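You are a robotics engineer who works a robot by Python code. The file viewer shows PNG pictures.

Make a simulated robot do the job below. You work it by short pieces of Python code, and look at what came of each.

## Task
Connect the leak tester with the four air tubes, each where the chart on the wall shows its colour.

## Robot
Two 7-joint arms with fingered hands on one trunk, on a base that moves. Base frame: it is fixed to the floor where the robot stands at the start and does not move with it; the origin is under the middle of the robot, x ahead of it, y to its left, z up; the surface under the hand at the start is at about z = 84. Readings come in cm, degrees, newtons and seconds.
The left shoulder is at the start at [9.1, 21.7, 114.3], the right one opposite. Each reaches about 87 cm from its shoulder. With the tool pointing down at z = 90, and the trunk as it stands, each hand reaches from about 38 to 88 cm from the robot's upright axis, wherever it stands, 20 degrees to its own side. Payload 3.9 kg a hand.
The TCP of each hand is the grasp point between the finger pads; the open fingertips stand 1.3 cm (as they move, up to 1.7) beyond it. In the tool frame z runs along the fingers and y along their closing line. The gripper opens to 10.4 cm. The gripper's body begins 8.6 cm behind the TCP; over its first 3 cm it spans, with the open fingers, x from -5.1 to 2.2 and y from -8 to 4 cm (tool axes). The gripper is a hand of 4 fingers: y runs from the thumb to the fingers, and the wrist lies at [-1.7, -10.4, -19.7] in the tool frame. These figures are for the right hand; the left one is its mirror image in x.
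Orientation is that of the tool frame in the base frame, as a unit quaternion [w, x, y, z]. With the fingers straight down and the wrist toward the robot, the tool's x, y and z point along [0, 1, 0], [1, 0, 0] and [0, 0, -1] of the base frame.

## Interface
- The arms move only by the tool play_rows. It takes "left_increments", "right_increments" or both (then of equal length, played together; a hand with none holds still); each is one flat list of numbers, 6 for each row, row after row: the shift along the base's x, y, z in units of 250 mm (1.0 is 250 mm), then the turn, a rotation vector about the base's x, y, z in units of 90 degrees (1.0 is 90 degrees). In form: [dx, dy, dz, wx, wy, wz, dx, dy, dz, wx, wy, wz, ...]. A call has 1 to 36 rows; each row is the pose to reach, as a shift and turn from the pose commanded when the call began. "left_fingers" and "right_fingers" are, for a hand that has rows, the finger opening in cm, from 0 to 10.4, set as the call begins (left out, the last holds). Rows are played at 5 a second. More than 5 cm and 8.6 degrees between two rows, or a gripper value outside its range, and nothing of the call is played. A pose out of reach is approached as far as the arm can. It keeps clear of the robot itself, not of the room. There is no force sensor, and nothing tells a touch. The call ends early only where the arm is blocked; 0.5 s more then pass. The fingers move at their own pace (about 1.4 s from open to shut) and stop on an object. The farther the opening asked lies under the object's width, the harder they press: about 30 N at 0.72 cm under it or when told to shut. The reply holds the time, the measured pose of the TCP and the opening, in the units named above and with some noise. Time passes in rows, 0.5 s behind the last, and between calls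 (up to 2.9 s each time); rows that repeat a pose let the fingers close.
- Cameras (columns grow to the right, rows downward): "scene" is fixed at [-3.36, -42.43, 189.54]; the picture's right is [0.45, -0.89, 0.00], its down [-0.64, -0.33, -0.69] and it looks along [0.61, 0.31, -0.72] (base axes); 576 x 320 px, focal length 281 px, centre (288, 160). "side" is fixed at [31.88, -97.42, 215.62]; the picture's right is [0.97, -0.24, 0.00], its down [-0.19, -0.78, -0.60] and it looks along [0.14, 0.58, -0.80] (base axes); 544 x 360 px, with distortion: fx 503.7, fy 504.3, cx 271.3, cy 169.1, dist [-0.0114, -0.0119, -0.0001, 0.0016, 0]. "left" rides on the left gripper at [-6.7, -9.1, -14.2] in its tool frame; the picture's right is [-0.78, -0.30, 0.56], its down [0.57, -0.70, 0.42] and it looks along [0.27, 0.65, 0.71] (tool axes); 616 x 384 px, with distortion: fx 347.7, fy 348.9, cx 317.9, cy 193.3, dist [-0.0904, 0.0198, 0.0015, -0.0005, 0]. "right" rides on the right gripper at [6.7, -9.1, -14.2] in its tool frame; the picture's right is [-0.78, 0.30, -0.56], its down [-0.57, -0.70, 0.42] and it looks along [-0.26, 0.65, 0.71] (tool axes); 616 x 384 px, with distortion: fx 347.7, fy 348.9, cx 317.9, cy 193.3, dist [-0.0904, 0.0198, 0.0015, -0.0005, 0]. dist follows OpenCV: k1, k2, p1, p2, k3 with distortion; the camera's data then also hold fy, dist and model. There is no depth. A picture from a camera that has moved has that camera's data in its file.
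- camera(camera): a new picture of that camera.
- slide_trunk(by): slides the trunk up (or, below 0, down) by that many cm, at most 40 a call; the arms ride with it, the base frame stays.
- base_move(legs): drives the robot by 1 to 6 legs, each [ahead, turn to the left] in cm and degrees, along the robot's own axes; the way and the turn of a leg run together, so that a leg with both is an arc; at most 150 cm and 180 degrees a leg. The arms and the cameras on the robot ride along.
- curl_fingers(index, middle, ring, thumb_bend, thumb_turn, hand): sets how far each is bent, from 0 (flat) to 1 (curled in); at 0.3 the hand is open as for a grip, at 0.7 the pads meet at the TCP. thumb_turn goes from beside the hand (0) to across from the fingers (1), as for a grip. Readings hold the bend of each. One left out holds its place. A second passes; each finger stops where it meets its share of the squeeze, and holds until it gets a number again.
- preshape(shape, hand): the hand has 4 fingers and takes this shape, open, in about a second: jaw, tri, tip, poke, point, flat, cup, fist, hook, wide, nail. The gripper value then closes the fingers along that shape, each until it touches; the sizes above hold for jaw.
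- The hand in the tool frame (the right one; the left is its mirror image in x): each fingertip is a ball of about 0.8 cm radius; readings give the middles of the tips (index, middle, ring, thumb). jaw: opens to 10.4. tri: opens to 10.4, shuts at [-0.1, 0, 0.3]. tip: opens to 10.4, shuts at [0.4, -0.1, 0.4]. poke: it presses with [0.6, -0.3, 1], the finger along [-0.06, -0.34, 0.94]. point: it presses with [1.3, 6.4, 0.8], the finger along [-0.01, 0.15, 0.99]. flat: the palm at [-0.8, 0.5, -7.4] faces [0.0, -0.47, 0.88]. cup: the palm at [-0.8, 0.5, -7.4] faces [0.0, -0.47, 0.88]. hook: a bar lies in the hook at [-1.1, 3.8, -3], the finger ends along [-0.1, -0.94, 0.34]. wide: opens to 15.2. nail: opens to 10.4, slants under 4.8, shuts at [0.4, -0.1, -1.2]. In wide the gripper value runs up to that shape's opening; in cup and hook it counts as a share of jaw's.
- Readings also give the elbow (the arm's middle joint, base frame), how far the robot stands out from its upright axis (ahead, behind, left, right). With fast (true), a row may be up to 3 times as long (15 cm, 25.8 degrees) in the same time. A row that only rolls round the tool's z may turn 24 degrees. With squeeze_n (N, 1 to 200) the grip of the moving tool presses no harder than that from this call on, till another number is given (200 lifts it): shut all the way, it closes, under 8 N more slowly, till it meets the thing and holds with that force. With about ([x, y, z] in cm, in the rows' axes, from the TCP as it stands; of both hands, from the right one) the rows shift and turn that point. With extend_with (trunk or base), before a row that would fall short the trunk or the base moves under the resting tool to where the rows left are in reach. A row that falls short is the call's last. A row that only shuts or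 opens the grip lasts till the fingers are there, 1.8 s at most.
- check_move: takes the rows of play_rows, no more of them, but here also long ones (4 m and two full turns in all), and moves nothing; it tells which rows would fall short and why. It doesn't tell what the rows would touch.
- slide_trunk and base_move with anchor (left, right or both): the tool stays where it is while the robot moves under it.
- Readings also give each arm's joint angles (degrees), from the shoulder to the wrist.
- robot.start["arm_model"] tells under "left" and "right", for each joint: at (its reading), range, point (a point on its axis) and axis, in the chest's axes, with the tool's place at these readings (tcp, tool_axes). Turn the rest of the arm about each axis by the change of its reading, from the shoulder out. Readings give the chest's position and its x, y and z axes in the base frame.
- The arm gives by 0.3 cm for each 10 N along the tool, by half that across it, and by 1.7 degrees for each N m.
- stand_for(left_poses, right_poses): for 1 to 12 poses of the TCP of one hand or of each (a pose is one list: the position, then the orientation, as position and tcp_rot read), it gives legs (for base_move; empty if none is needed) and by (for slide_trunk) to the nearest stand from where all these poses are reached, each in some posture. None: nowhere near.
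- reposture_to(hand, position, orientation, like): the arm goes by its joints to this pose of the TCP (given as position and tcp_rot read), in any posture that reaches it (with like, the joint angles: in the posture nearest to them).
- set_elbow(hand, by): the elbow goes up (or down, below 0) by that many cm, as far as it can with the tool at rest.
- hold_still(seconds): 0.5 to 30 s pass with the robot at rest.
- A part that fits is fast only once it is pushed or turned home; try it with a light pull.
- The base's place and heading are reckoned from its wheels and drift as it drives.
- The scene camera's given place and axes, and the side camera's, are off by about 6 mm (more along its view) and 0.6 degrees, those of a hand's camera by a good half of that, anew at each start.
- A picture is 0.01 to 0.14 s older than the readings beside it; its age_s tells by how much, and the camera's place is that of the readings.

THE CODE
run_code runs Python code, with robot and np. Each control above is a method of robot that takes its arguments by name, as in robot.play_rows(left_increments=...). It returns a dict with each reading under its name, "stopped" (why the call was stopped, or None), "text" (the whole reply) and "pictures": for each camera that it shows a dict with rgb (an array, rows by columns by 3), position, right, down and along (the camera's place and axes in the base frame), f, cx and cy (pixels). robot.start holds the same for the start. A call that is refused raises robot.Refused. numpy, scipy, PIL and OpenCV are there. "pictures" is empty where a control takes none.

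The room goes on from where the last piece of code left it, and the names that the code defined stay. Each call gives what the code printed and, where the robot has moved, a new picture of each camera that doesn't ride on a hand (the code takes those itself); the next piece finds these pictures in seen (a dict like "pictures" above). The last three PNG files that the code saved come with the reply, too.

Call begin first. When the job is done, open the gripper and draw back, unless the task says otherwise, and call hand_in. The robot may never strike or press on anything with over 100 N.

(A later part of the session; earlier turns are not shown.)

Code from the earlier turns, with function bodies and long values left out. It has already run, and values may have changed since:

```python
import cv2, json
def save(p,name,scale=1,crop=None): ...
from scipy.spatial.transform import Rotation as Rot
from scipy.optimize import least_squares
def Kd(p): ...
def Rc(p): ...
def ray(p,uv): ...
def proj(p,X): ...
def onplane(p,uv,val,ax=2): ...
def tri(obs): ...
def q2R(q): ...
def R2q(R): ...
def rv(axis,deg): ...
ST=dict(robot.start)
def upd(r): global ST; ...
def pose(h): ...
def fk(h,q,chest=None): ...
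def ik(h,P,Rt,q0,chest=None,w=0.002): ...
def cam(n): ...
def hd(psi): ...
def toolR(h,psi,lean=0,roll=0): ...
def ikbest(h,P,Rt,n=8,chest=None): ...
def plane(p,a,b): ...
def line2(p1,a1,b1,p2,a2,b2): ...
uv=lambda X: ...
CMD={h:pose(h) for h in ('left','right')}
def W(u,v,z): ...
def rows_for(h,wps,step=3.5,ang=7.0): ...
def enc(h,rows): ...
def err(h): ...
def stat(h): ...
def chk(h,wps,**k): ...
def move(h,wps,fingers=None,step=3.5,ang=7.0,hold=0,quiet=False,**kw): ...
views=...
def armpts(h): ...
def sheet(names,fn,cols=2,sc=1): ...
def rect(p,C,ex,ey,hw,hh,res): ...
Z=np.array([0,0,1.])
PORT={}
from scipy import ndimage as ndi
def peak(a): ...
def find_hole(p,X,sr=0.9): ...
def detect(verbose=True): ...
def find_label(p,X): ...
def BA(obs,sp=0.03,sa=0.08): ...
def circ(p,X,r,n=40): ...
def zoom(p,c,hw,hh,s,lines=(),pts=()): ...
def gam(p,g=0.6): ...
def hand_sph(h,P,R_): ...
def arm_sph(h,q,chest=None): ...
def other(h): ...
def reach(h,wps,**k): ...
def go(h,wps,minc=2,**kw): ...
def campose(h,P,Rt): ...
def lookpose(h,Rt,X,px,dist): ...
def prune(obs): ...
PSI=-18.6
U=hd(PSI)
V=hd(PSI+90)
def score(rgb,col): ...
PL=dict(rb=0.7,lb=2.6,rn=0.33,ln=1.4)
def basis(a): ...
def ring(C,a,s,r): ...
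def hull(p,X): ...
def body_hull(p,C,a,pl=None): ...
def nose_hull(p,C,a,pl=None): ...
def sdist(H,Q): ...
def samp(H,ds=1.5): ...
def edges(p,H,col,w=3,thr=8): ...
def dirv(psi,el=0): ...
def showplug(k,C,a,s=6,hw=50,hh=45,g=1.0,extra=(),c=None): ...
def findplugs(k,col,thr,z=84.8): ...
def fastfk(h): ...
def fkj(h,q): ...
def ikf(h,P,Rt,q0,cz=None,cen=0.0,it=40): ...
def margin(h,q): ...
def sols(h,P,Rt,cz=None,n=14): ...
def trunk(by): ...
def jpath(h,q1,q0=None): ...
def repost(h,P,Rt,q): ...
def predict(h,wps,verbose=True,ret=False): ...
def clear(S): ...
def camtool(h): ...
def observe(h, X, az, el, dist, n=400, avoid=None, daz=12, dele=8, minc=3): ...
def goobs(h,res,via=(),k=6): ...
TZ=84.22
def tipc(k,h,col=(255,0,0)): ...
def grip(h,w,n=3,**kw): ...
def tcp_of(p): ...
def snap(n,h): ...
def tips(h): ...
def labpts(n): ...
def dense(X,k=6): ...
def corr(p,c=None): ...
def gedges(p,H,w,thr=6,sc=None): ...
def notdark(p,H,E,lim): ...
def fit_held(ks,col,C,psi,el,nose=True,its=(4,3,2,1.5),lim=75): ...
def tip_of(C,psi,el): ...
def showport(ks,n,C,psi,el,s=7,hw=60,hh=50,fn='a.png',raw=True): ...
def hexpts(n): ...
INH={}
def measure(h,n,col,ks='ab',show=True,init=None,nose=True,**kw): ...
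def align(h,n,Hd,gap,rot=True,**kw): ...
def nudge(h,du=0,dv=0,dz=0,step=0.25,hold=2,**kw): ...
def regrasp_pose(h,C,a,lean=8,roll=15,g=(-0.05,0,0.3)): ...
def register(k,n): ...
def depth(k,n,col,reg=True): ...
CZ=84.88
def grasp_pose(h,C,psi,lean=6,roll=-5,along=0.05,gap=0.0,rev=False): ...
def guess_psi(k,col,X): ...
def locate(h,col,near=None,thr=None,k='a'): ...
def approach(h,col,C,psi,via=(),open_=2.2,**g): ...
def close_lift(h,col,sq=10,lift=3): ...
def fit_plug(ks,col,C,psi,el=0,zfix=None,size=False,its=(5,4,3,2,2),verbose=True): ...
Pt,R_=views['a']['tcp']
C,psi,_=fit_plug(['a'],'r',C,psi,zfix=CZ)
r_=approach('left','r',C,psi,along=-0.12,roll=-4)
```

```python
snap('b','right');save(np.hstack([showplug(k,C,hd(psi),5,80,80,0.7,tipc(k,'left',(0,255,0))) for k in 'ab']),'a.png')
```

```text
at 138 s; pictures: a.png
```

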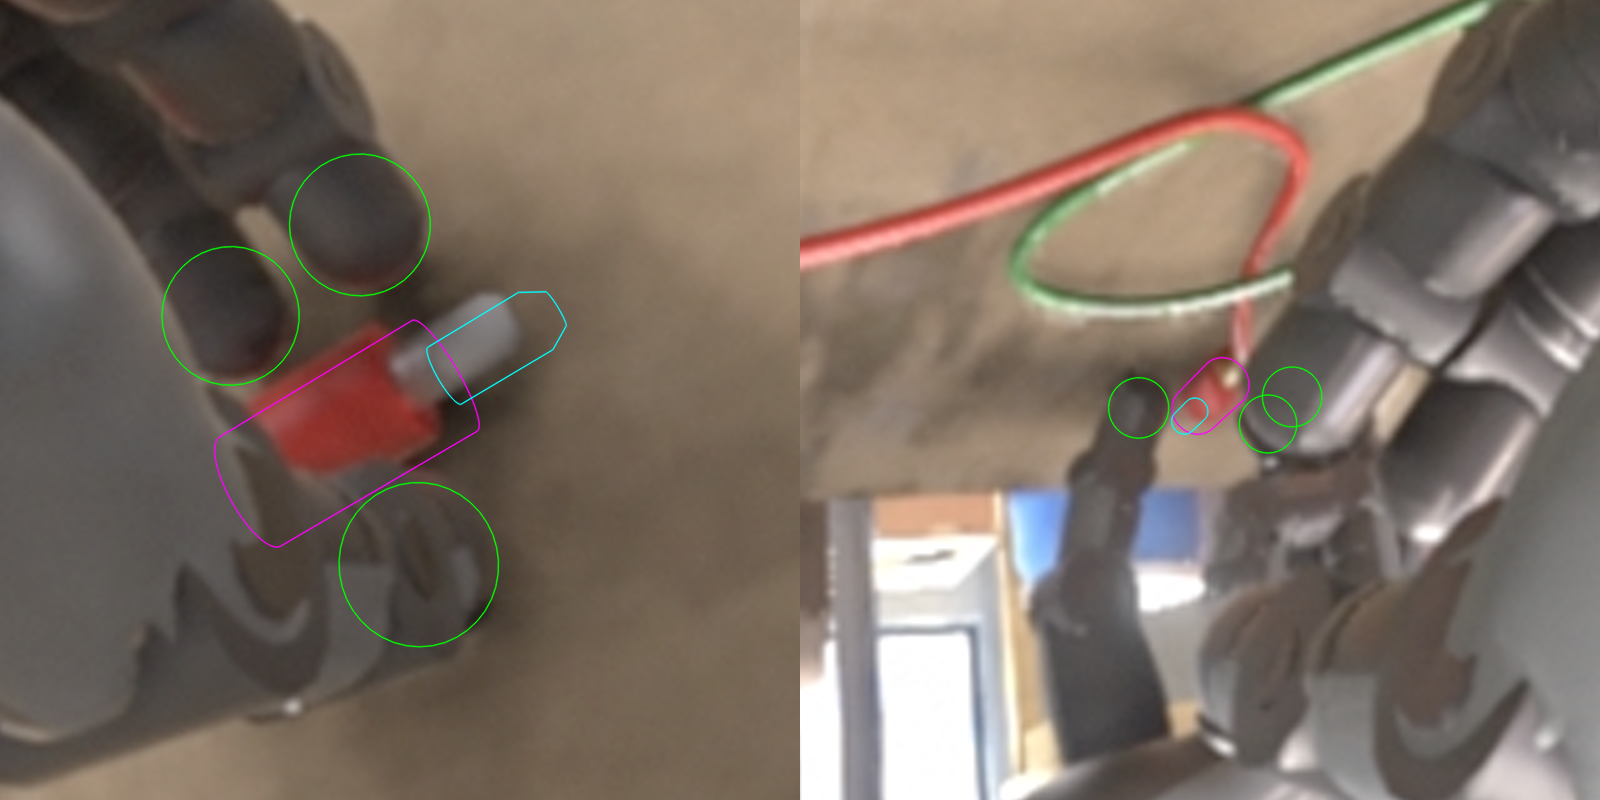

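```python
def colmask(rgb,col):
    f=rgb.astype(np.float32)+4;s=score(f,col)/f.max(2)
    lo,hi={'r':(0.28,0.5),'y':(0.42,0.62),'g':(0.03,0.25),'b':(0.12,0.4)}[col]
    return np.clip((s-lo)/(hi-lo),0,1)
def coarse(k,col,C,psi,el=0,ra=0.9,rl=0.5,rp=10):
    p=corr(views[k]);m=colmask(p['rgb'],col);f=p['rgb'].astype(np.float32)+4
    table=np.clip(((f[...,0]-f[...,2])/f.max(2)-0.15)/0.1,0,1)*(f.max(2)>70)
    Wt=m-(1-m)*(0.12+0.9*table);best=(-1e9,)
    for dp in np.arange(-rp,rp+0.1,5):
        a=dirv(psi+dp,el);b=np.cross(Z,a);H0=body_hull(p,C,a);c0=proj(p,C);Ja=proj(p,C+a)-c0;Jb=proj(p,C+b)-c0
        M=np.zeros((121,121),np.uint8);cv2.fillConvexPoly(M,((H0-c0+60)*16).astype(np.int32),255,cv2.LINE_AA,4)
        R_=cv2.filter2D(Wt,-1,M.astype(np.float32)/255,borderType=cv2.BORDER_CONSTANT)
        da,db=np.meshgrid(np.arange(-ra,ra+.01,0.05),np.arange(-rl,rl+.01,0.05));X=c0+da[...,None]*Ja+db[...,None]*Jb
        s=ndi.map_coordinates(R_,[X[...,1],X[...,0]],order=1);i=s.argmax()
        if s.flat[i]>best[0]: best=(s.flat[i],C+a*da.flat[i]+b*db.flat[i],psi+dp)
    return best[1],best[2]
def refit(k,col,C,psi,**kw):
    C,psi=coarse(k,col,C,psi,**kw);C,psi,_=fit_plug([k],col,C,psi,zfix=CZ,its=(3,2,2));return C,psi
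def centre(h,col,C,psi,**g):
    snap('a',h);C,psi=refit('a',col,C,psi)
    Pt,R_=views['a']['tcp'];INH[h]=(R_.T@(C-Pt),R_.T@hd(psi));print('in tool',INH[h],'tips z',tips(h)[[0,1,3],2],ST[h+'_fingertips'])
    save(showplug('a',C,hd(psi),7,50,50,0.7,tipc('a',h,(0,255,0))),'g.png');return C,psi
def approach(h,col,C,psi,via=(),open_=2.2,**g):
    g.setdefault('along',-0.12);g.setdefault('roll',-4)
    P,Rt=grasp_pose(h,C,psi,**g)
    if not go(h,list(via)+[(P+Z*1.8,Rt)],fingers=open_,hold=3,minc=0.5): return None
    for dz in (1.8,0.5):
        snap('a',h);C,psi=refit('a',col,C,psi)
        d=views['a']['tcp'][0]-CMD[h][0]
        P,Rt=grasp_pose(h,C-d*[1,1,0],psi,**g)
        if not reach(h,[(P,Rt)]): return None
        if dz>1: move(h,[(P+Z*1.4,Rt),(P+Z*0.5,Rt)],step=0.6,hold=2,quiet=True)
        else: move(h,[(P+Z*0.4,Rt),(P,Rt)],step=0.2,hold=2)
    return centre(h,col,C,psi)
C,psi=refit('a','r',C,psi)
nudge('left',0,0,0.6)
r_=approach('left','r',C,psi)
```

```text
r uvz [47.28 36.74 84.88] psi 57.2 el 0.0 n [33] med 0.28
left uvz [47.43 36.36 85.9 ] err uvz [ 0.    0.07 -0.16] rot [-0.09  0.09 -0.53] w 2.19 q [90, 33, -110, 44, -62, 111, 4] elb [ 27.  38. 115.] chestz 112.91
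left clear (1.4, 'table', [47.0, 37.0, 87.0]) other arm 16.5 ikerr 0.0 q [  94.   36. -112.   52.  -68.  109.   -4.]
left uvz [47.32 37.02 87.04] err uvz [ 0.09  0.14 -0.22] rot [ 0.02 -0.27 -0.2 ] w 2.19 q [94, 36, -112, 52, -68, 108, -4] elb [ 26.  38. 118.] chestz 113.21
r uvz [47.65 37.51 84.88] psi 55.6 el 0.0 n [7] med 0.01
r uvz [47.34 37.14 84.88] psi 152.4 el 0.0 n [6] med 0.05
STOPPED: stopped in row 14 (left hand): the arm was blocked; the commanded pose is now the measured one
OFF time_s: 145.7
left_position: [56.44, 16.41, 86.24]
left_tcp_rot: [0.012, 0.934, -0.351, -0.055]
left_gripper_width: 2.22
left_shape: tri
left_bend: [0.61, 0.62, 0.95, 0.61, 1.0]
left_fingertips: [[-0.8, 1.92, 0.37], [1.13, 1.92, 0.37], [3.0, -0.7, -5.35], [-0.04, -2.03, 0.31]]
left_joint angles: [78.3, 48.2, -95.9, 51.6, -39.1, 92.4, 61.6]
left_elbow: [35.24, 34.68, 113.15]
right_position: [55.83, -8.93, 94.13]
right_tcp_rot: [0.728, -0.578, 0.368, -0.003]
right_gripper_width: 1.59
right_shape: tri
right_bend: [0.64, 0.64, 0.95, 0.64, 1.0]
right_fingertips: [[0.74, 1.5, 0.38], [-1.14, 1.4, 0.43], [-3.0, -0.72, -5.38], [0.01, -1.7, 0.32]]
right_joint angles: [60.7, 79.8, -68.8, 115.1, 144.9, -32.5, 148.3]
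right_elbow: [22.06, -47.7, 115.17]
left joints allow a turn about the tool's z of: [250.0, -90.0]
trunk travel left (down, up): [-58.6, 35.4]
robot x, y, heading: [0.01, -0.03, -0.8]
stands out: [71.3, 23.5, 42.5, 54.6]
chest position: [0.19, -0.07, 113.19]
chest axes: [[0.9998, -0.0178, -0.0002], [0.0178, 0.9998, 0.0006], [0.0002, -0.0006, 1.0]]
stopped in row 14 (left hand): the arm was blocked; the commanded pose is now the measured one
r uvz [48.08 34.98 84.88] psi 162.0 el 0.0 n [12] med 0.24
in tool (array([-0.57, -1.34,  1.45]), array([-0.91,  0.39,  0.11])) tips z [86.19 86.01 85.92] [[-0.8, 1.92, 0.37], [1.13, 1.92, 0.37], [3.0, -0.7, -5.35], [-0.04, -2.03, 0.31]]
at 146 s; pictures: scene, side, g.png
```

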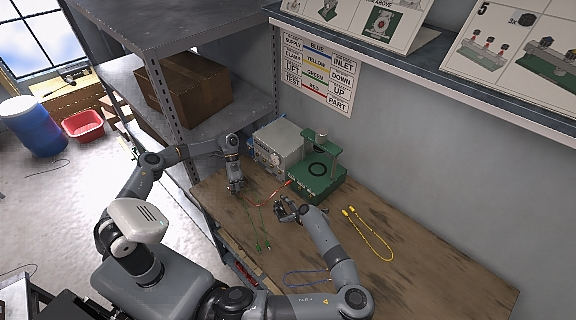

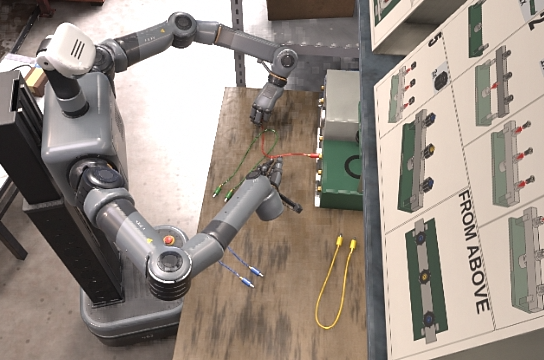

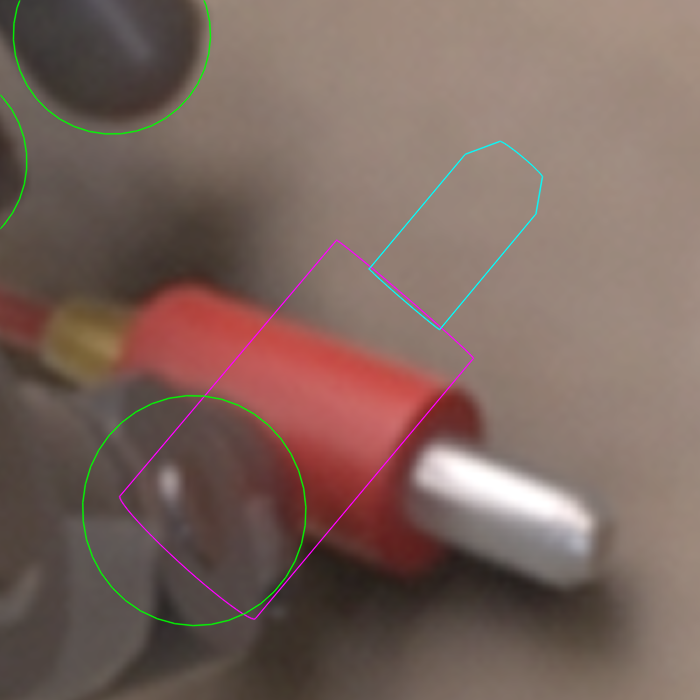

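```python
armpts('left');h='left'
print(clear(hand_sph(h,*pose(h))),clear(arm_sph(h,ST[h+'_joint angles'])))
print([ (uv(c).round(1).tolist(),r) for c,r in hand_sph(h,*pose(h))[-3:]])
save(seen['side'],'sd.png',5,(200,0,380,150));save(seen['scene'],'s.png',5,(110,50,330,230))
# rack side beam from earlier left views
for a,b in [((0,250),(545,0)),((0,100),(190,0))]:
    p=corr(views['l4']);print([uv(p['position']+ray(p,np.array(x)/2)[1]*((51.5-np.array(p['position'])@V)/(ray(p,np.array(x)/2)[1]@V))) for x in (a,b)])
```

```text
left joints uvz [[23.0, 44.0, 113.0], [33.0, 47.0, 110.0], [56.0, 43.0, 105.0], [54.0, 40.0, 101.0]] fk err [ 0.06 -0.03 -0.14]
(0.2, 'rack', [48.0, 46.0, 102.0]) (0.9, 'rack', [36.0, 44.0, 110.0])
[([56.0, 42.9, 105.0], 5), ([47.1, 44.8, 100.4], 3.2), ([47.9, 46.1, 102.1], 3.2)]
[array([47.2 , 51.5 , 99.97]), array([64.53, 51.5 , 99.95])]
[array([ 51.24,  51.5 , 103.56]), array([ 56.62,  51.5 , 103.69])]
at 146 s; pictures: sd.png, s.png
```

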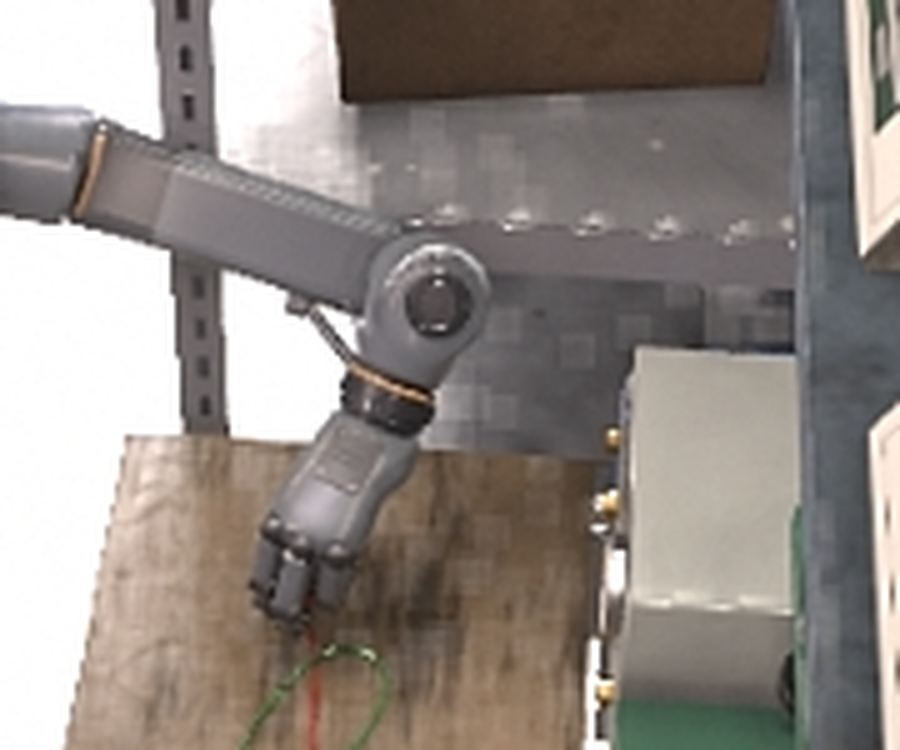

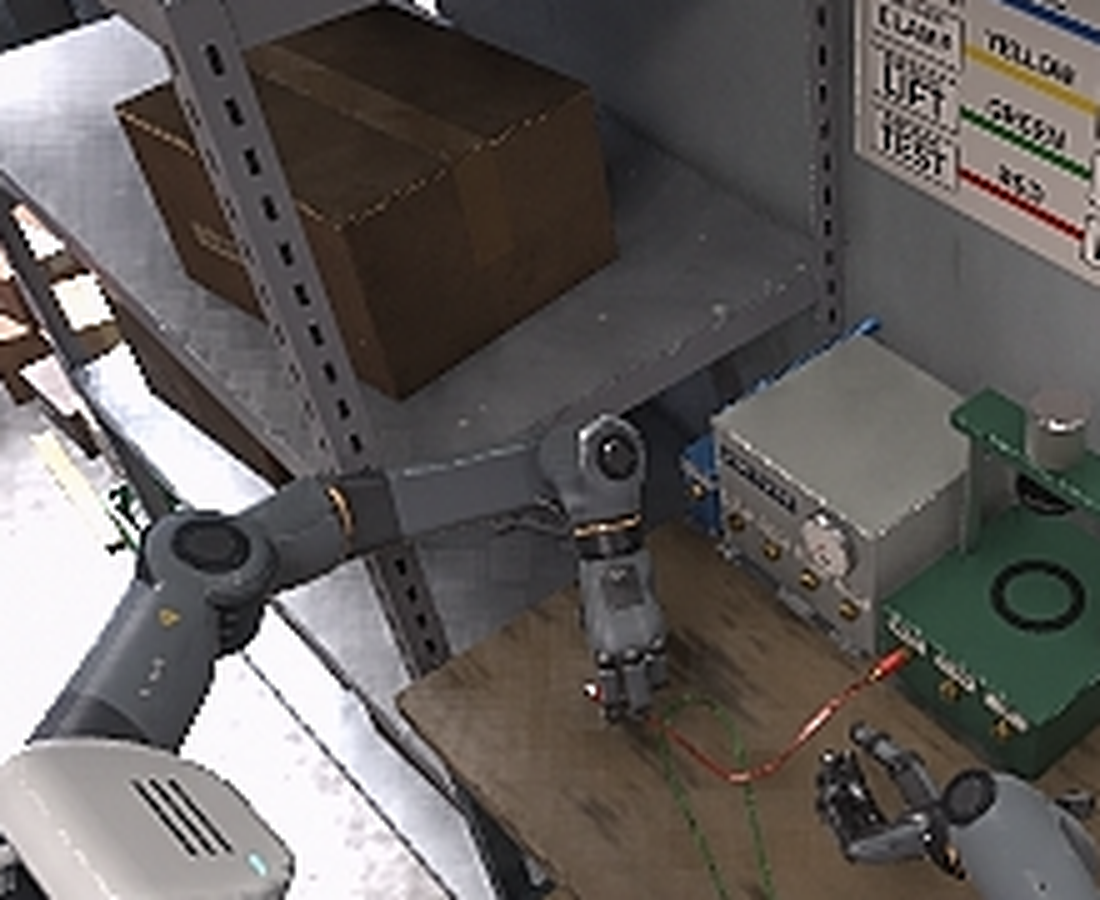

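```python
def arm_sph(h,q,chest=None):
    _,_,pts=fk(h,q,chest);o=[]
    for a,b,r in ((pts[2],pts[3],5.5),(pts[3],pts[4],5.5),(pts[4],pts[5],5.5),(pts[5],pts[6],5.5)):
        for t in np.linspace(0,1,6): o.append((a+(b-a)*t,r))
    return o
_move=move
def move(h,wps,force=False,**kw):
    P0,R0=CMD[h]
    big=any(np.linalg.norm(np.array(P)-P0)>6 or (Rt is not None and np.degrees(np.linalg.norm(Rot.from_matrix(Rt@R0.T).as_rotvec()))>12) for P,Rt in wps)
    if big and not force: raise RuntimeError('large move without go()')
    ok=_move(h,wps,**kw)
    if not ok: raise RuntimeError('move did not finish as commanded')
    return ok
def go(h,wps,minc=2,**kw):
    c,mo,e=predict(h,wps)
    if c<minc or mo<2: raise RuntimeError('NOT MOVED: clearance')
    if not reach(h,wps): raise RuntimeError('NOT MOVED: reach')
    return move(h,wps,force=True,**kw)
def goobs(h,res,via=(),k=6):
    for r in res[:k]:
        wp=list(via)+[(r[1],r[2])];c,mo,e=predict(h,wp)
        if c>=2 and mo>=2 and e<0.3 and reach(h,wp): return move(h,wp,force=True,hold=2)
    raise RuntimeError('no observer pose')
P0,R0=CMD['left']
wp=[(P0+Z*1.5-V*0.7,rv(Z,-10)@R0),(W(48,33,91),toolR('left',70,8,0))]
predict('left',wp);print(reach('left',wp))
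move('left',wp,force=True,step=1.5,ang=5,hold=2);armpts('left')
print(ST['robot x, y, heading'],ST['chest position'],ST['chest axes'])
snap('a','left');snap('b','right');sheet(['a','b'],'sheet.png',cols=1,sc=1.5)
for n in ['PART','DOWN']: register('b',n)
```

```text
left clear (-0.6, 'rack', [35.0, 45.0, 111.0]) other arm 15.4 ikerr 0.0 q [  95.   37. -104.   54.  -64.  111.   12.]
True
left uvz [47.92 33.09 91.01] err uvz [-0.08  0.09  0.01] rot [-0.2   0.14  0.1 ] w 2.22 q [94, 38, -103, 54, -65, 112, 13] elb [ 27.  39. 119.] chestz 113.35
left joints uvz [[27.0, 39.0, 119.0], [38.0, 39.0, 117.0], [58.0, 28.0, 110.0], [55.0, 29.0, 106.0]] fk err [-0.01 -0.05  0.01]
[0.01, -0.03, -0.8] [0.05, 0.0, 113.35] [[0.9998, -0.0181, -0.0002], [0.0181, 0.9998, -0.0001], [0.0002, 0.0001, 1.0]]
reg b PART graz 15 px [-2.73  0.59] off uvz [-0.15  0.02 -0.05] n [42, 72] med 0.35
reg b DOWN graz 19 px [-3.61  0.72] off uvz [-0.15  0.02 -0.05] n [73, 87] med 0.25
at 149 s; pictures: scene, side, sheet.png
```

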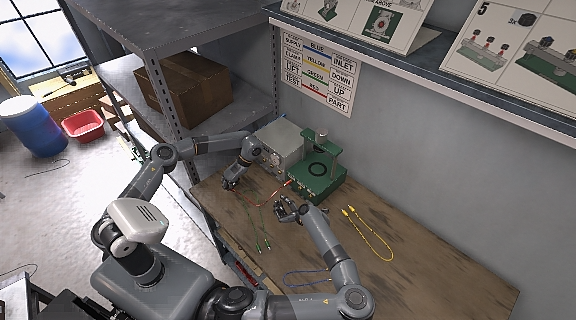

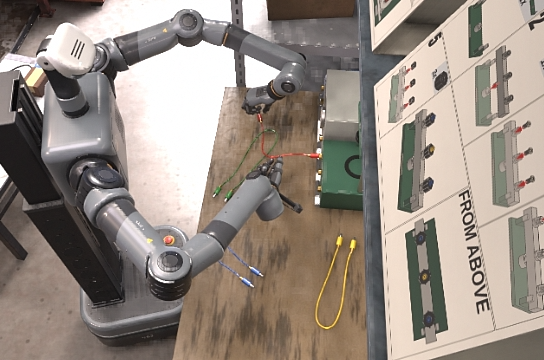

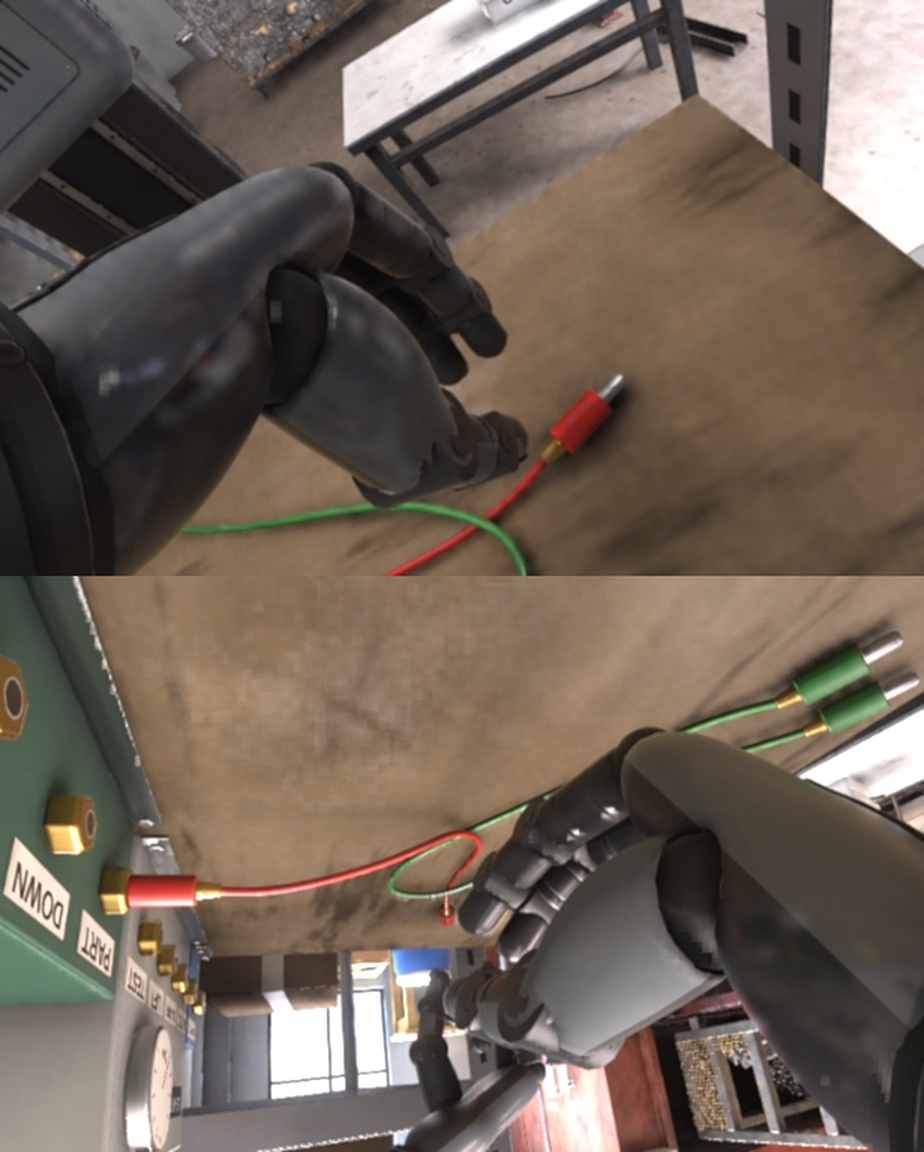

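```python
C,psi=locate('left','r')
p=views['a'];m=colmask(p['rgb'],'r');q=dict(p);q['rgb']=(np.dstack([m]*3)*255).astype(np.uint8)
save(np.hstack([showplug('a',C,hd(psi),7,50,50,0.7),zoom(q,proj(corr(p),C),50,50,7)]),'a.png')
print(coarse('a','r',C,psi),C)
```

```text
a r [385.63 279.28] 776 [48.13 34.72 84.88]
a r [263.   381.55] 33 [50.26 24.18 84.88]
r uvz [48.19 34.76 84.88] psi 89.5 el 0.0 n [61] med 0.18
(array([56.81, 17.58, 84.88]), np.float64(89.51918417219919)) [56.76 17.58 84.88]
at 149 s; pictures: a.png
```

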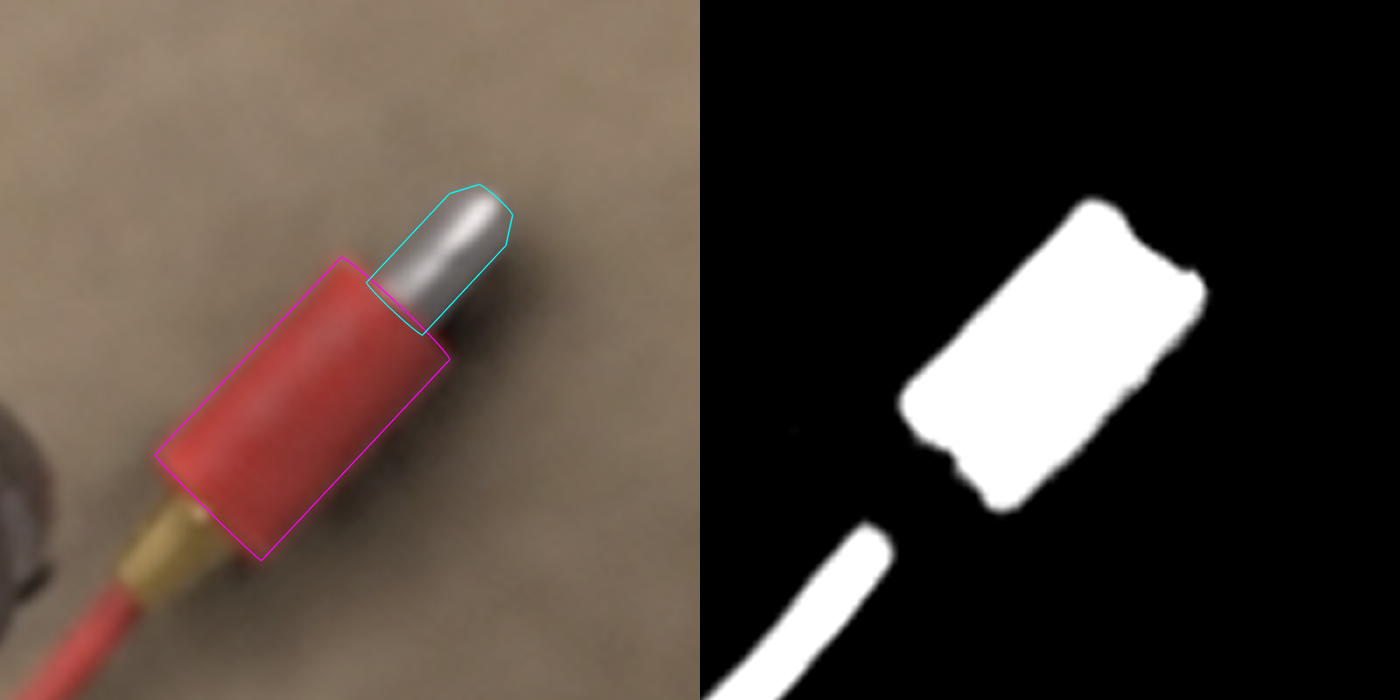

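```python
P,Rt=grasp_pose('left',C,psi,along=-0.12,roll=-4)
def parts(h,P,Rt):
    q,e=ikf(h,P,Rt,ST[h+'_joint angles'],it=80);S=hand_sph(h,P,Rt)
    print('q',q.round(),'e %.2f'%e,'arm',clear(arm_sph(h,q)),'upper hand',clear(S[4:]));return q
parts('left',P,Rt);print(reach('left',[(P+Z*2,Rt),(P,Rt)]))
```

```text
q [  84.   30. -103.   34.  -58.  113.   18.] e 0.00 arm (3.6, 'tester', [61.0, 34.0, 104.0]) upper hand (3.1, 'rack', [58.0, 43.0, 101.0])
True
at 149 s; pictures: scene, side
```

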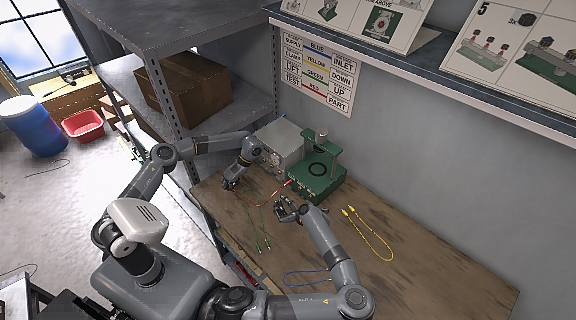

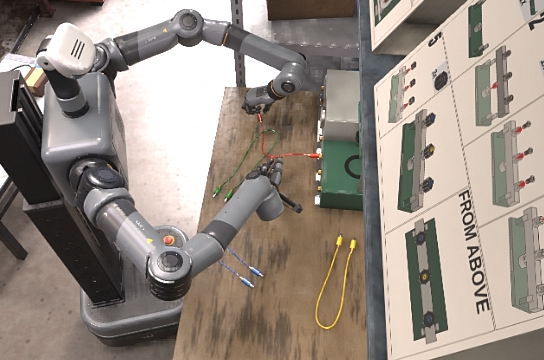

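```python
def approach(h,col,C,psi,via=(),open_=2.2,**g):
    g.setdefault('along',-0.12);g.setdefault('roll',-4)
    P,Rt=grasp_pose(h,C,psi,**g);a=hd(psi+(180 if g.get('rev') else 0))
    go(h,list(via)+[(P+Z*2.2-a*2.8,Rt)],fingers=open_,hold=3,minc=1.5)
    snap('a',h);C1,psi1=coarse('a',col,C,psi,ra=0.7,rl=0.7,rp=5);C1,psi1,_=fit_plug(['a'],col,C1,psi1,zfix=CZ,its=(3,2,2))
    v=showplug('a',C1,hd(psi1),6,50,50,0.7)
    if np.linalg.norm(C1-C)>0.8 or abs(psi1-psi)>7: save(v,'g.png');raise RuntimeError('fit jumped')
    C,psi=C1,psi1;d=views['a']['tcp'][0]-CMD[h][0]
    P,Rt=grasp_pose(h,C-d*[1,1,0],psi,**g)
    if not reach(h,[(P+Z*1.8,Rt),(P,Rt)]): raise RuntimeError('reach')
    move(h,[(P+Z*1.8,Rt)],step=1.0,hold=1,quiet=True);move(h,[(P+Z*0.4,Rt)],step=0.5,quiet=True);move(h,[(P,Rt)],step=0.2,hold=2)
    snap('a',h);Pt,R_=views['a']['tcp'];INH[h]=(R_.T@(C-Pt),R_.T@hd(psi));print('in tool',INH[h],'tips z',tips(h)[[0,1,3],2],ST[h+'_fingertips'])
    save(np.hstack([v,showplug('a',C,hd(psi),6,50,50,0.7,tipc('a',h,(0,255,0)))]),'g.png');return C,psi
C,psi=approach('left','r',C,psi)
```

```text
left clear (2.4, 'table', [49.0, 32.0, 88.0]) other arm 15.6 ikerr 0.0 q [  86.   28. -102.   34.  -57.  115.   21.]
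left uvz [48.76 32.14 87.72] err uvz [-0.2  -0.05  0.06] rot [-0.14  0.38 -0.02] w 2.22 q [86, 31, -102, 36, -57, 114, 22] elb [ 28.  37. 114.] chestz 113.35
r uvz [48.15 34.9  84.88] psi 89.4 el -0.0 n [73] med 0.09
left uvz [48.04 35.12 85.57] err uvz [-0.08  0.05  0.11] rot [-0.04  0.33  0.06] w 2.22 q [84, 32, -103, 36, -58, 113, 18] elb [ 28.  38. 113.] chestz 113.35
in tool (array([ 0.21, -0.  ,  0.68]), array([-0.99, -0.  ,  0.1 ])) tips z [85.44 85.23 85.12] [[-0.8, 1.92, 0.37], [1.13, 1.92, 0.37], [3.0, -0.7, -5.35], [-0.04, -2.03, 0.31]]
at 153 s; pictures: scene, side, g.png
```

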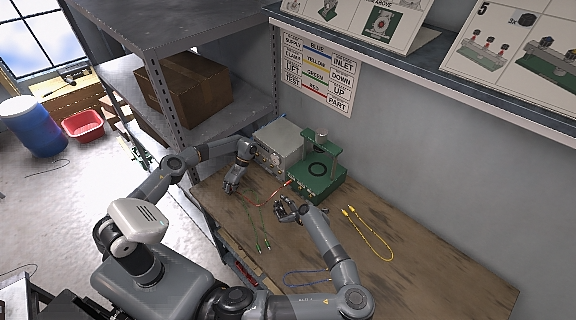

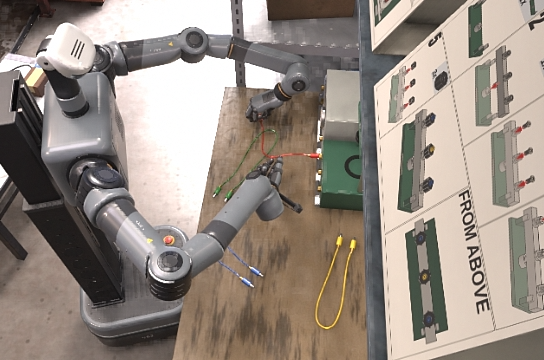

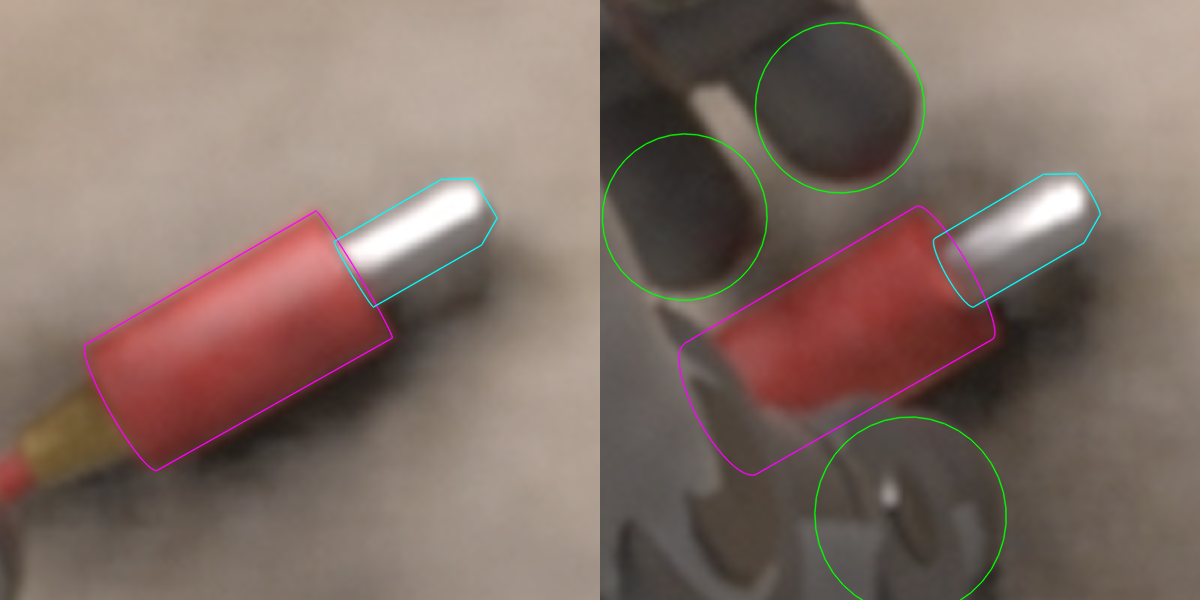

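```python
def close_lift(h,col,sq=15,lift=3):
    grip(h,0,8,squeeze_n=sq);out=[]
    for dz,st in ((0,0),(0.5,0.15),(lift-0.5,0.6)):
        if dz: nudge(h,0,0,dz,step=st);print(ST[h+'_fingertips'])
        snap('a',h);Pt,R_=views['a']['tcp']
        out.append(showplug('a',Pt+R_@INH[h][0],R_@INH[h][1],6,45,45,0.7))
    save(np.hstack(out),'h.png')
close_lift('left','r')
```

```text
left uvz [48.05 35.12 85.57] err uvz [-0.07  0.06  0.11] rot [-0.04  0.33  0.06] w 0.89 q [84, 32, -103, 36, -58, 113, 18] elb [ 28.  38. 113.] chestz 113.35
[[-0.75, 0.98, 0.39], [1.1, 1.11, 0.33], [3.02, -0.47, -6.39], [0.0, -1.26, 0.22]] [0.69, 0.68, 1.0, 0.66, 1.0]
left uvz [47.99 35.05 85.99] err uvz [-0.13 -0.02  0.03] rot [0.01 0.44 0.06] w 0.89 q [84, 33, -102, 37, -58, 113, 19] elb [ 27.  38. 113.] chestz 113.35
[[-0.75, 0.98, 0.39], [1.1, 1.11, 0.33], [3.02, -0.47, -6.39], [0.01, -1.21, 0.16]]
left uvz [48.02 35.11 88.48] err uvz [-0.1   0.05  0.02] rot [0.01 0.44 0.06] w 0.89 q [86, 35, -102, 39, -58, 115, 20] elb [ 27.  38. 115.] chestz 113.35
[[-0.75, 0.98, 0.39], [1.1, 1.11, 0.33], [3.02, -0.47, -6.39], [0.01, -1.21, 0.16]]
at 159 s; pictures: scene, side, h.png
```

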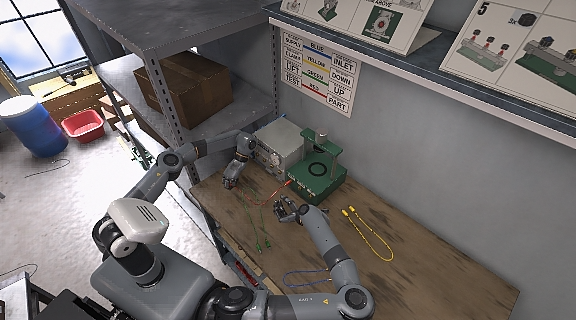

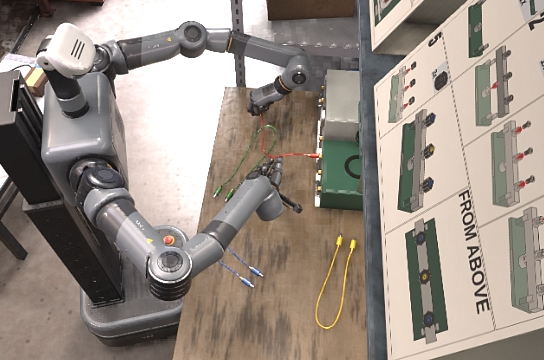

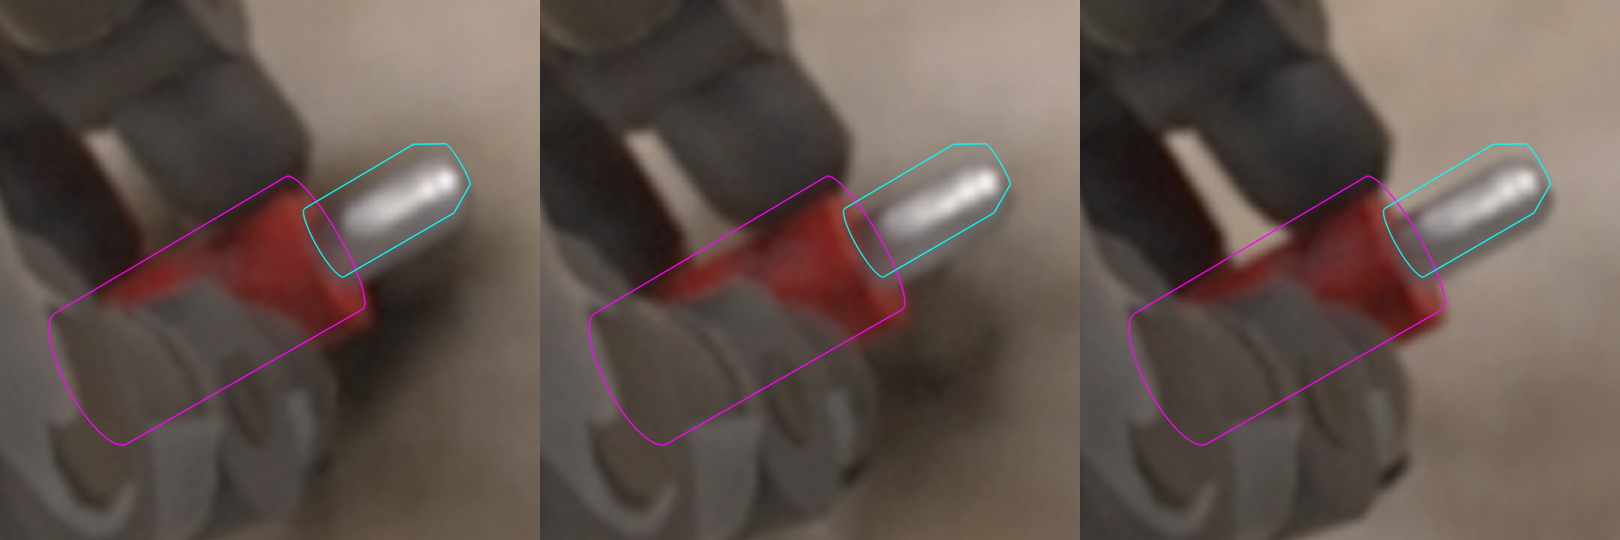

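```python
def pre_pose(h,n,roll,gap):
    c,a=INH[h];R0=toolR(h,PSI,6,roll);Rt=Rot.align_vectors([U],[R0@a])[0].as_matrix()@R0
    return PORT[n]-U*(gap+PL['lb']/2+PL['ln'])-Rt@c,Rt
INH['left']=(INH['left'][0]+[0,-0.15,0.05],INH['left'][1])
nudge('right',0.5,2,1,step=1)
Pp,Rp=pre_pose('left','TEST',15,2.0)
go('left',[(W(52,31,90),toolR('left',50,8,8)),(W(58,25.5,90),toolR('left',-5,8,15)),(Pp,Rp)],step=1.5,ang=5,hold=2,minc=1.5)
Hd=measure('left','TEST','r',its=(5,4,3,2,1.5))
```

```text
right uvz [56.28 11.49 95.2 ] err uvz [ 0.09 -0.5   0.02] rot [-0.31  0.13 -0.52] w 1.59 q [64, 77, -70, 114, 142, -32, 152] elb [ 37. -37. 115.] chestz 113.35
left clear (2.5, 'tester', [69.0, 20.0, 106.0]) other arm 7.3 ikerr 0.0 q [  97.   23. -100.   43.  -87.   82.  -67.]
left uvz [63.96 24.46 89.75] err uvz [-0.11 -0.06 -0.01] rot [-0.13 -0.01  0.03] w 0.61 q [97, 25, -100, 46, -88, 82, -65] elb [ 30.  32. 119.] chestz 113.5
reg a TEST graz 2 px [1.12 0.6 ] off uvz [-0.03  0.05  0.02] n [63] med 0.38
reg b TEST graz 11 px [-1.19  0.69] off uvz [-0.08 -0.   -0.06] n [47, 43] med 0.33
held uvz [63.74 23.98 89.03] yaw -1.8 el -3.8 n [(23, 22), (45, 24)] med 0.34
TIP-PORT [-2.21 -0.28 -0.23] in tool [ 0.3  -0.19  0.82] [-0.98 -0.01  0.18] tcp(cam)-cmd [-0.08 -0.19  0.02]
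at 166 s; pictures: scene, side, a.png
```

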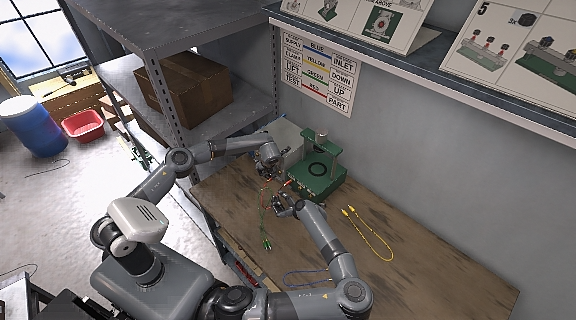

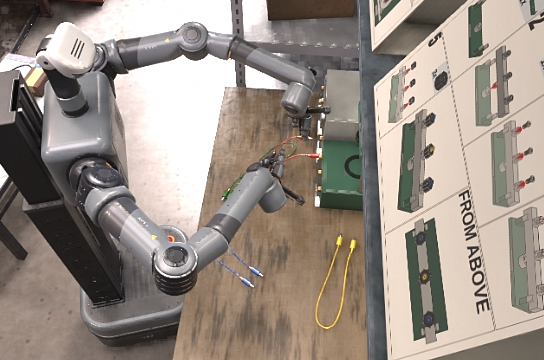

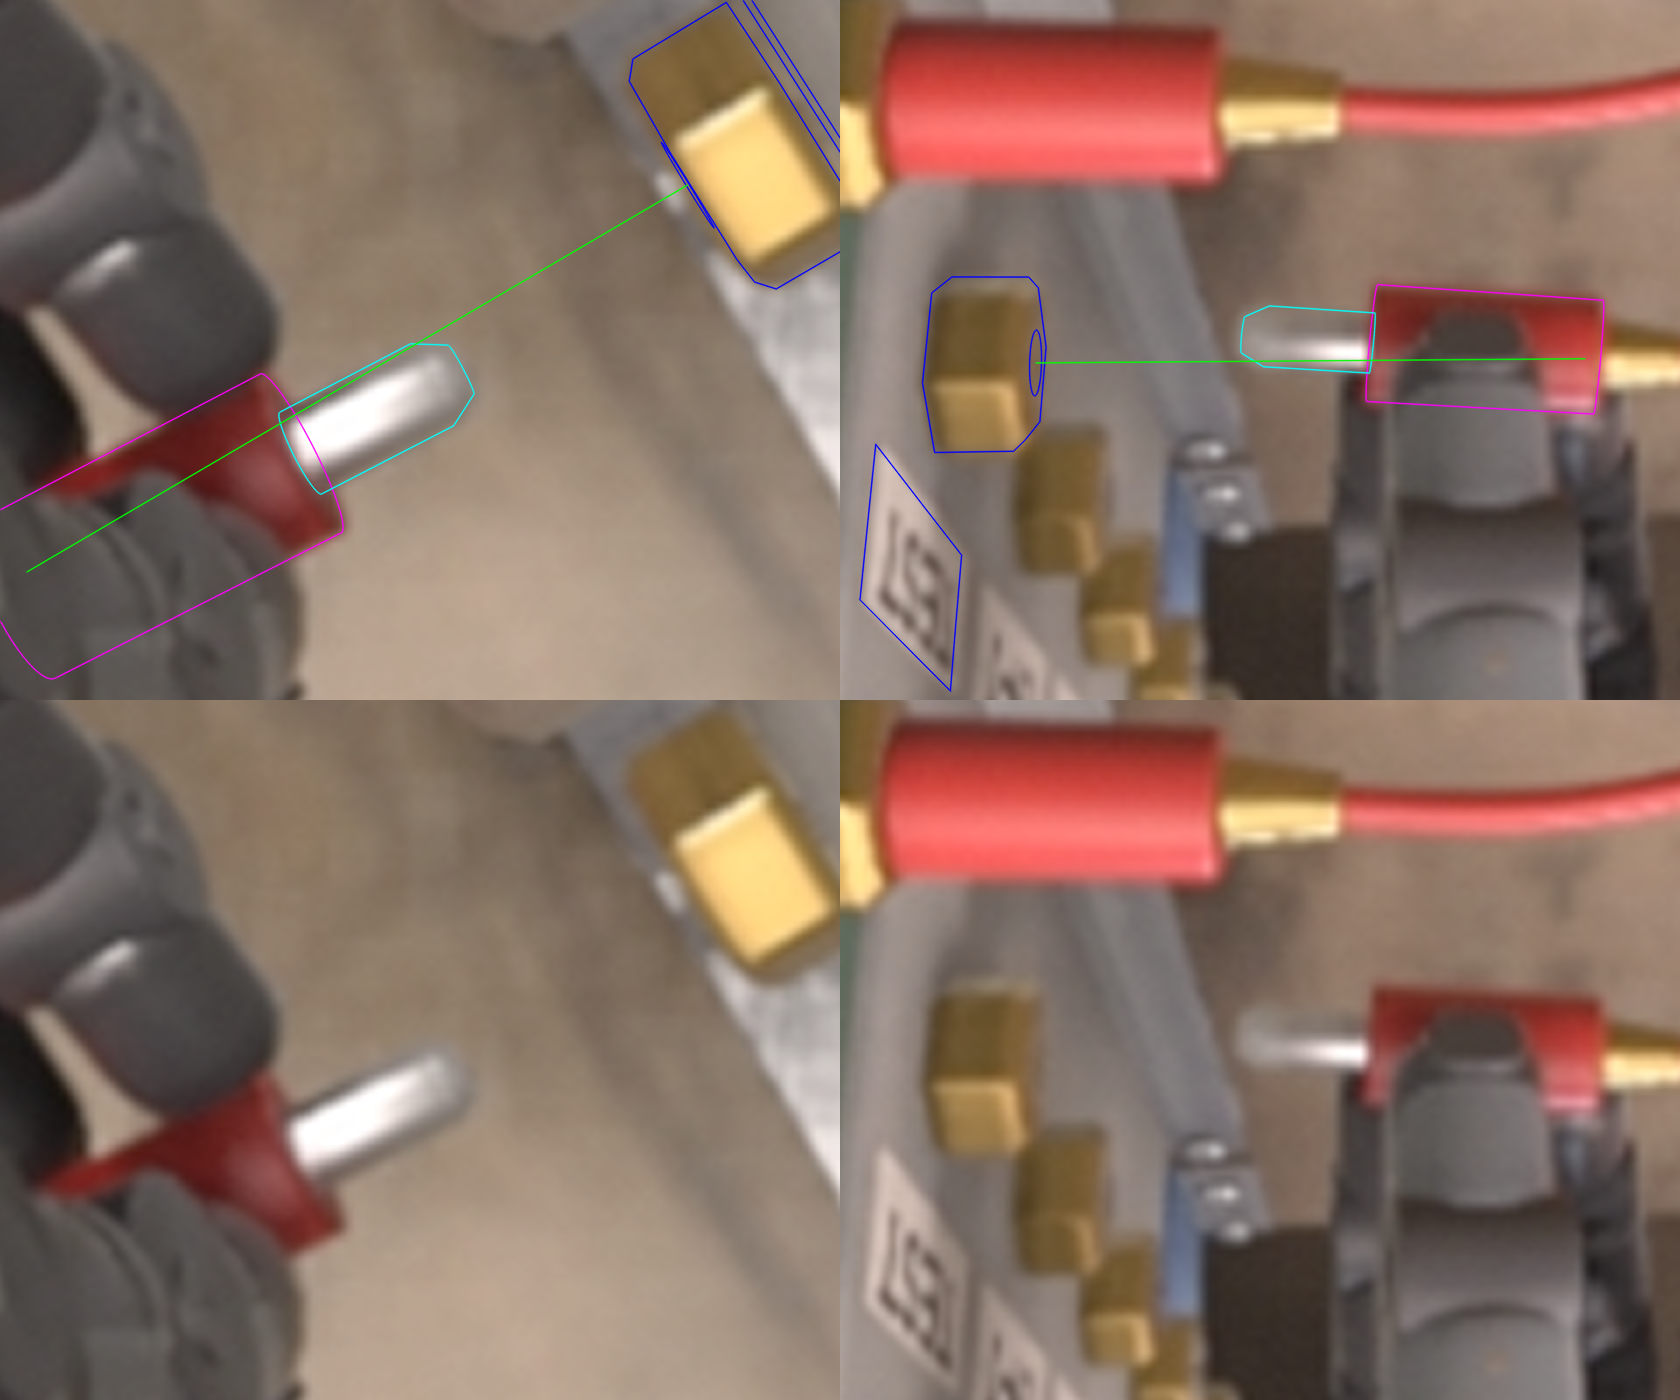

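```python
CMD['right']=pose('right')
_align=align
def align(h,n,Hd,gap,rot=True,**kw):
    e=uv(tip_of(*Hd)-PORT[n])
    if abs(e[1])>1 or abs(e[2])>1 or not -3.5<e[0]<1.6 or abs(Hd[1]-PSI)>10 or abs(Hd[2])>11: raise RuntimeError('implausible plug pose')
    return _align(h,n,Hd,gap,rot,**kw)
align('left','TEST',Hd,0.9)
Hd=measure('left','TEST','r',show=False)
align('left','TEST',Hd,0.3,rot=False)
Hd=measure('left','TEST','r')
```

```text
left uvz [65.16 24.75 89.86] err uvz [-0.14  0.02  0.04] rot [ 0.23  0.16 -0.31] w 0.61 q [97, 25, -100, 46, -89, 79, -63] elb [ 29.  32. 119.] chestz 113.51
reg a TEST graz 0 px [1.16 0.78] off uvz [-0.03  0.06  0.02] n [57] med 0.21
reg b TEST graz 11 px [-1.39  0.49] off uvz [-0.1   0.   -0.04] n [48, 42] med 0.34
held uvz [65.   24.31 89.05] yaw 2.2 el -9.3 n [(30, 18), (42, 2)] med 0.34
TIP-PORT [-0.98  0.23 -0.46] in tool [ 0.39 -0.13  0.89] [-0.95  0.07  0.31] tcp(cam)-cmd [-0.04 -0.1   0.09]
left uvz [65.91 24.46 90.24] err uvz [-0.07 -0.03 -0.04] rot [0.29 0.23 0.15] w 0.61 q [97, 23, -100, 42, -89, 80, -64] elb [ 30.  31. 119.] chestz 113.5
reg a TEST graz -2 px [1.13 0.23] off uvz [-0.05  0.04  0.01] n [32] med 0.34
reg b TEST graz 11 px [-1.46  0.56] off uvz [-0.1   0.   -0.05] n [44, 43] med 0.35
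held uvz [65.71 24.07 89.51] yaw -0.4 el -3.7 n [(25, 32), (45, 5)] med 0.43
TIP-PORT [-0.23 -0.13  0.26] in tool [ 0.35 -0.2   0.79] [-0.97 -0.01  0.24] tcp(cam)-cmd [-0.01 -0.05 -0.02]
at 168 s; pictures: scene, side, a.png
```

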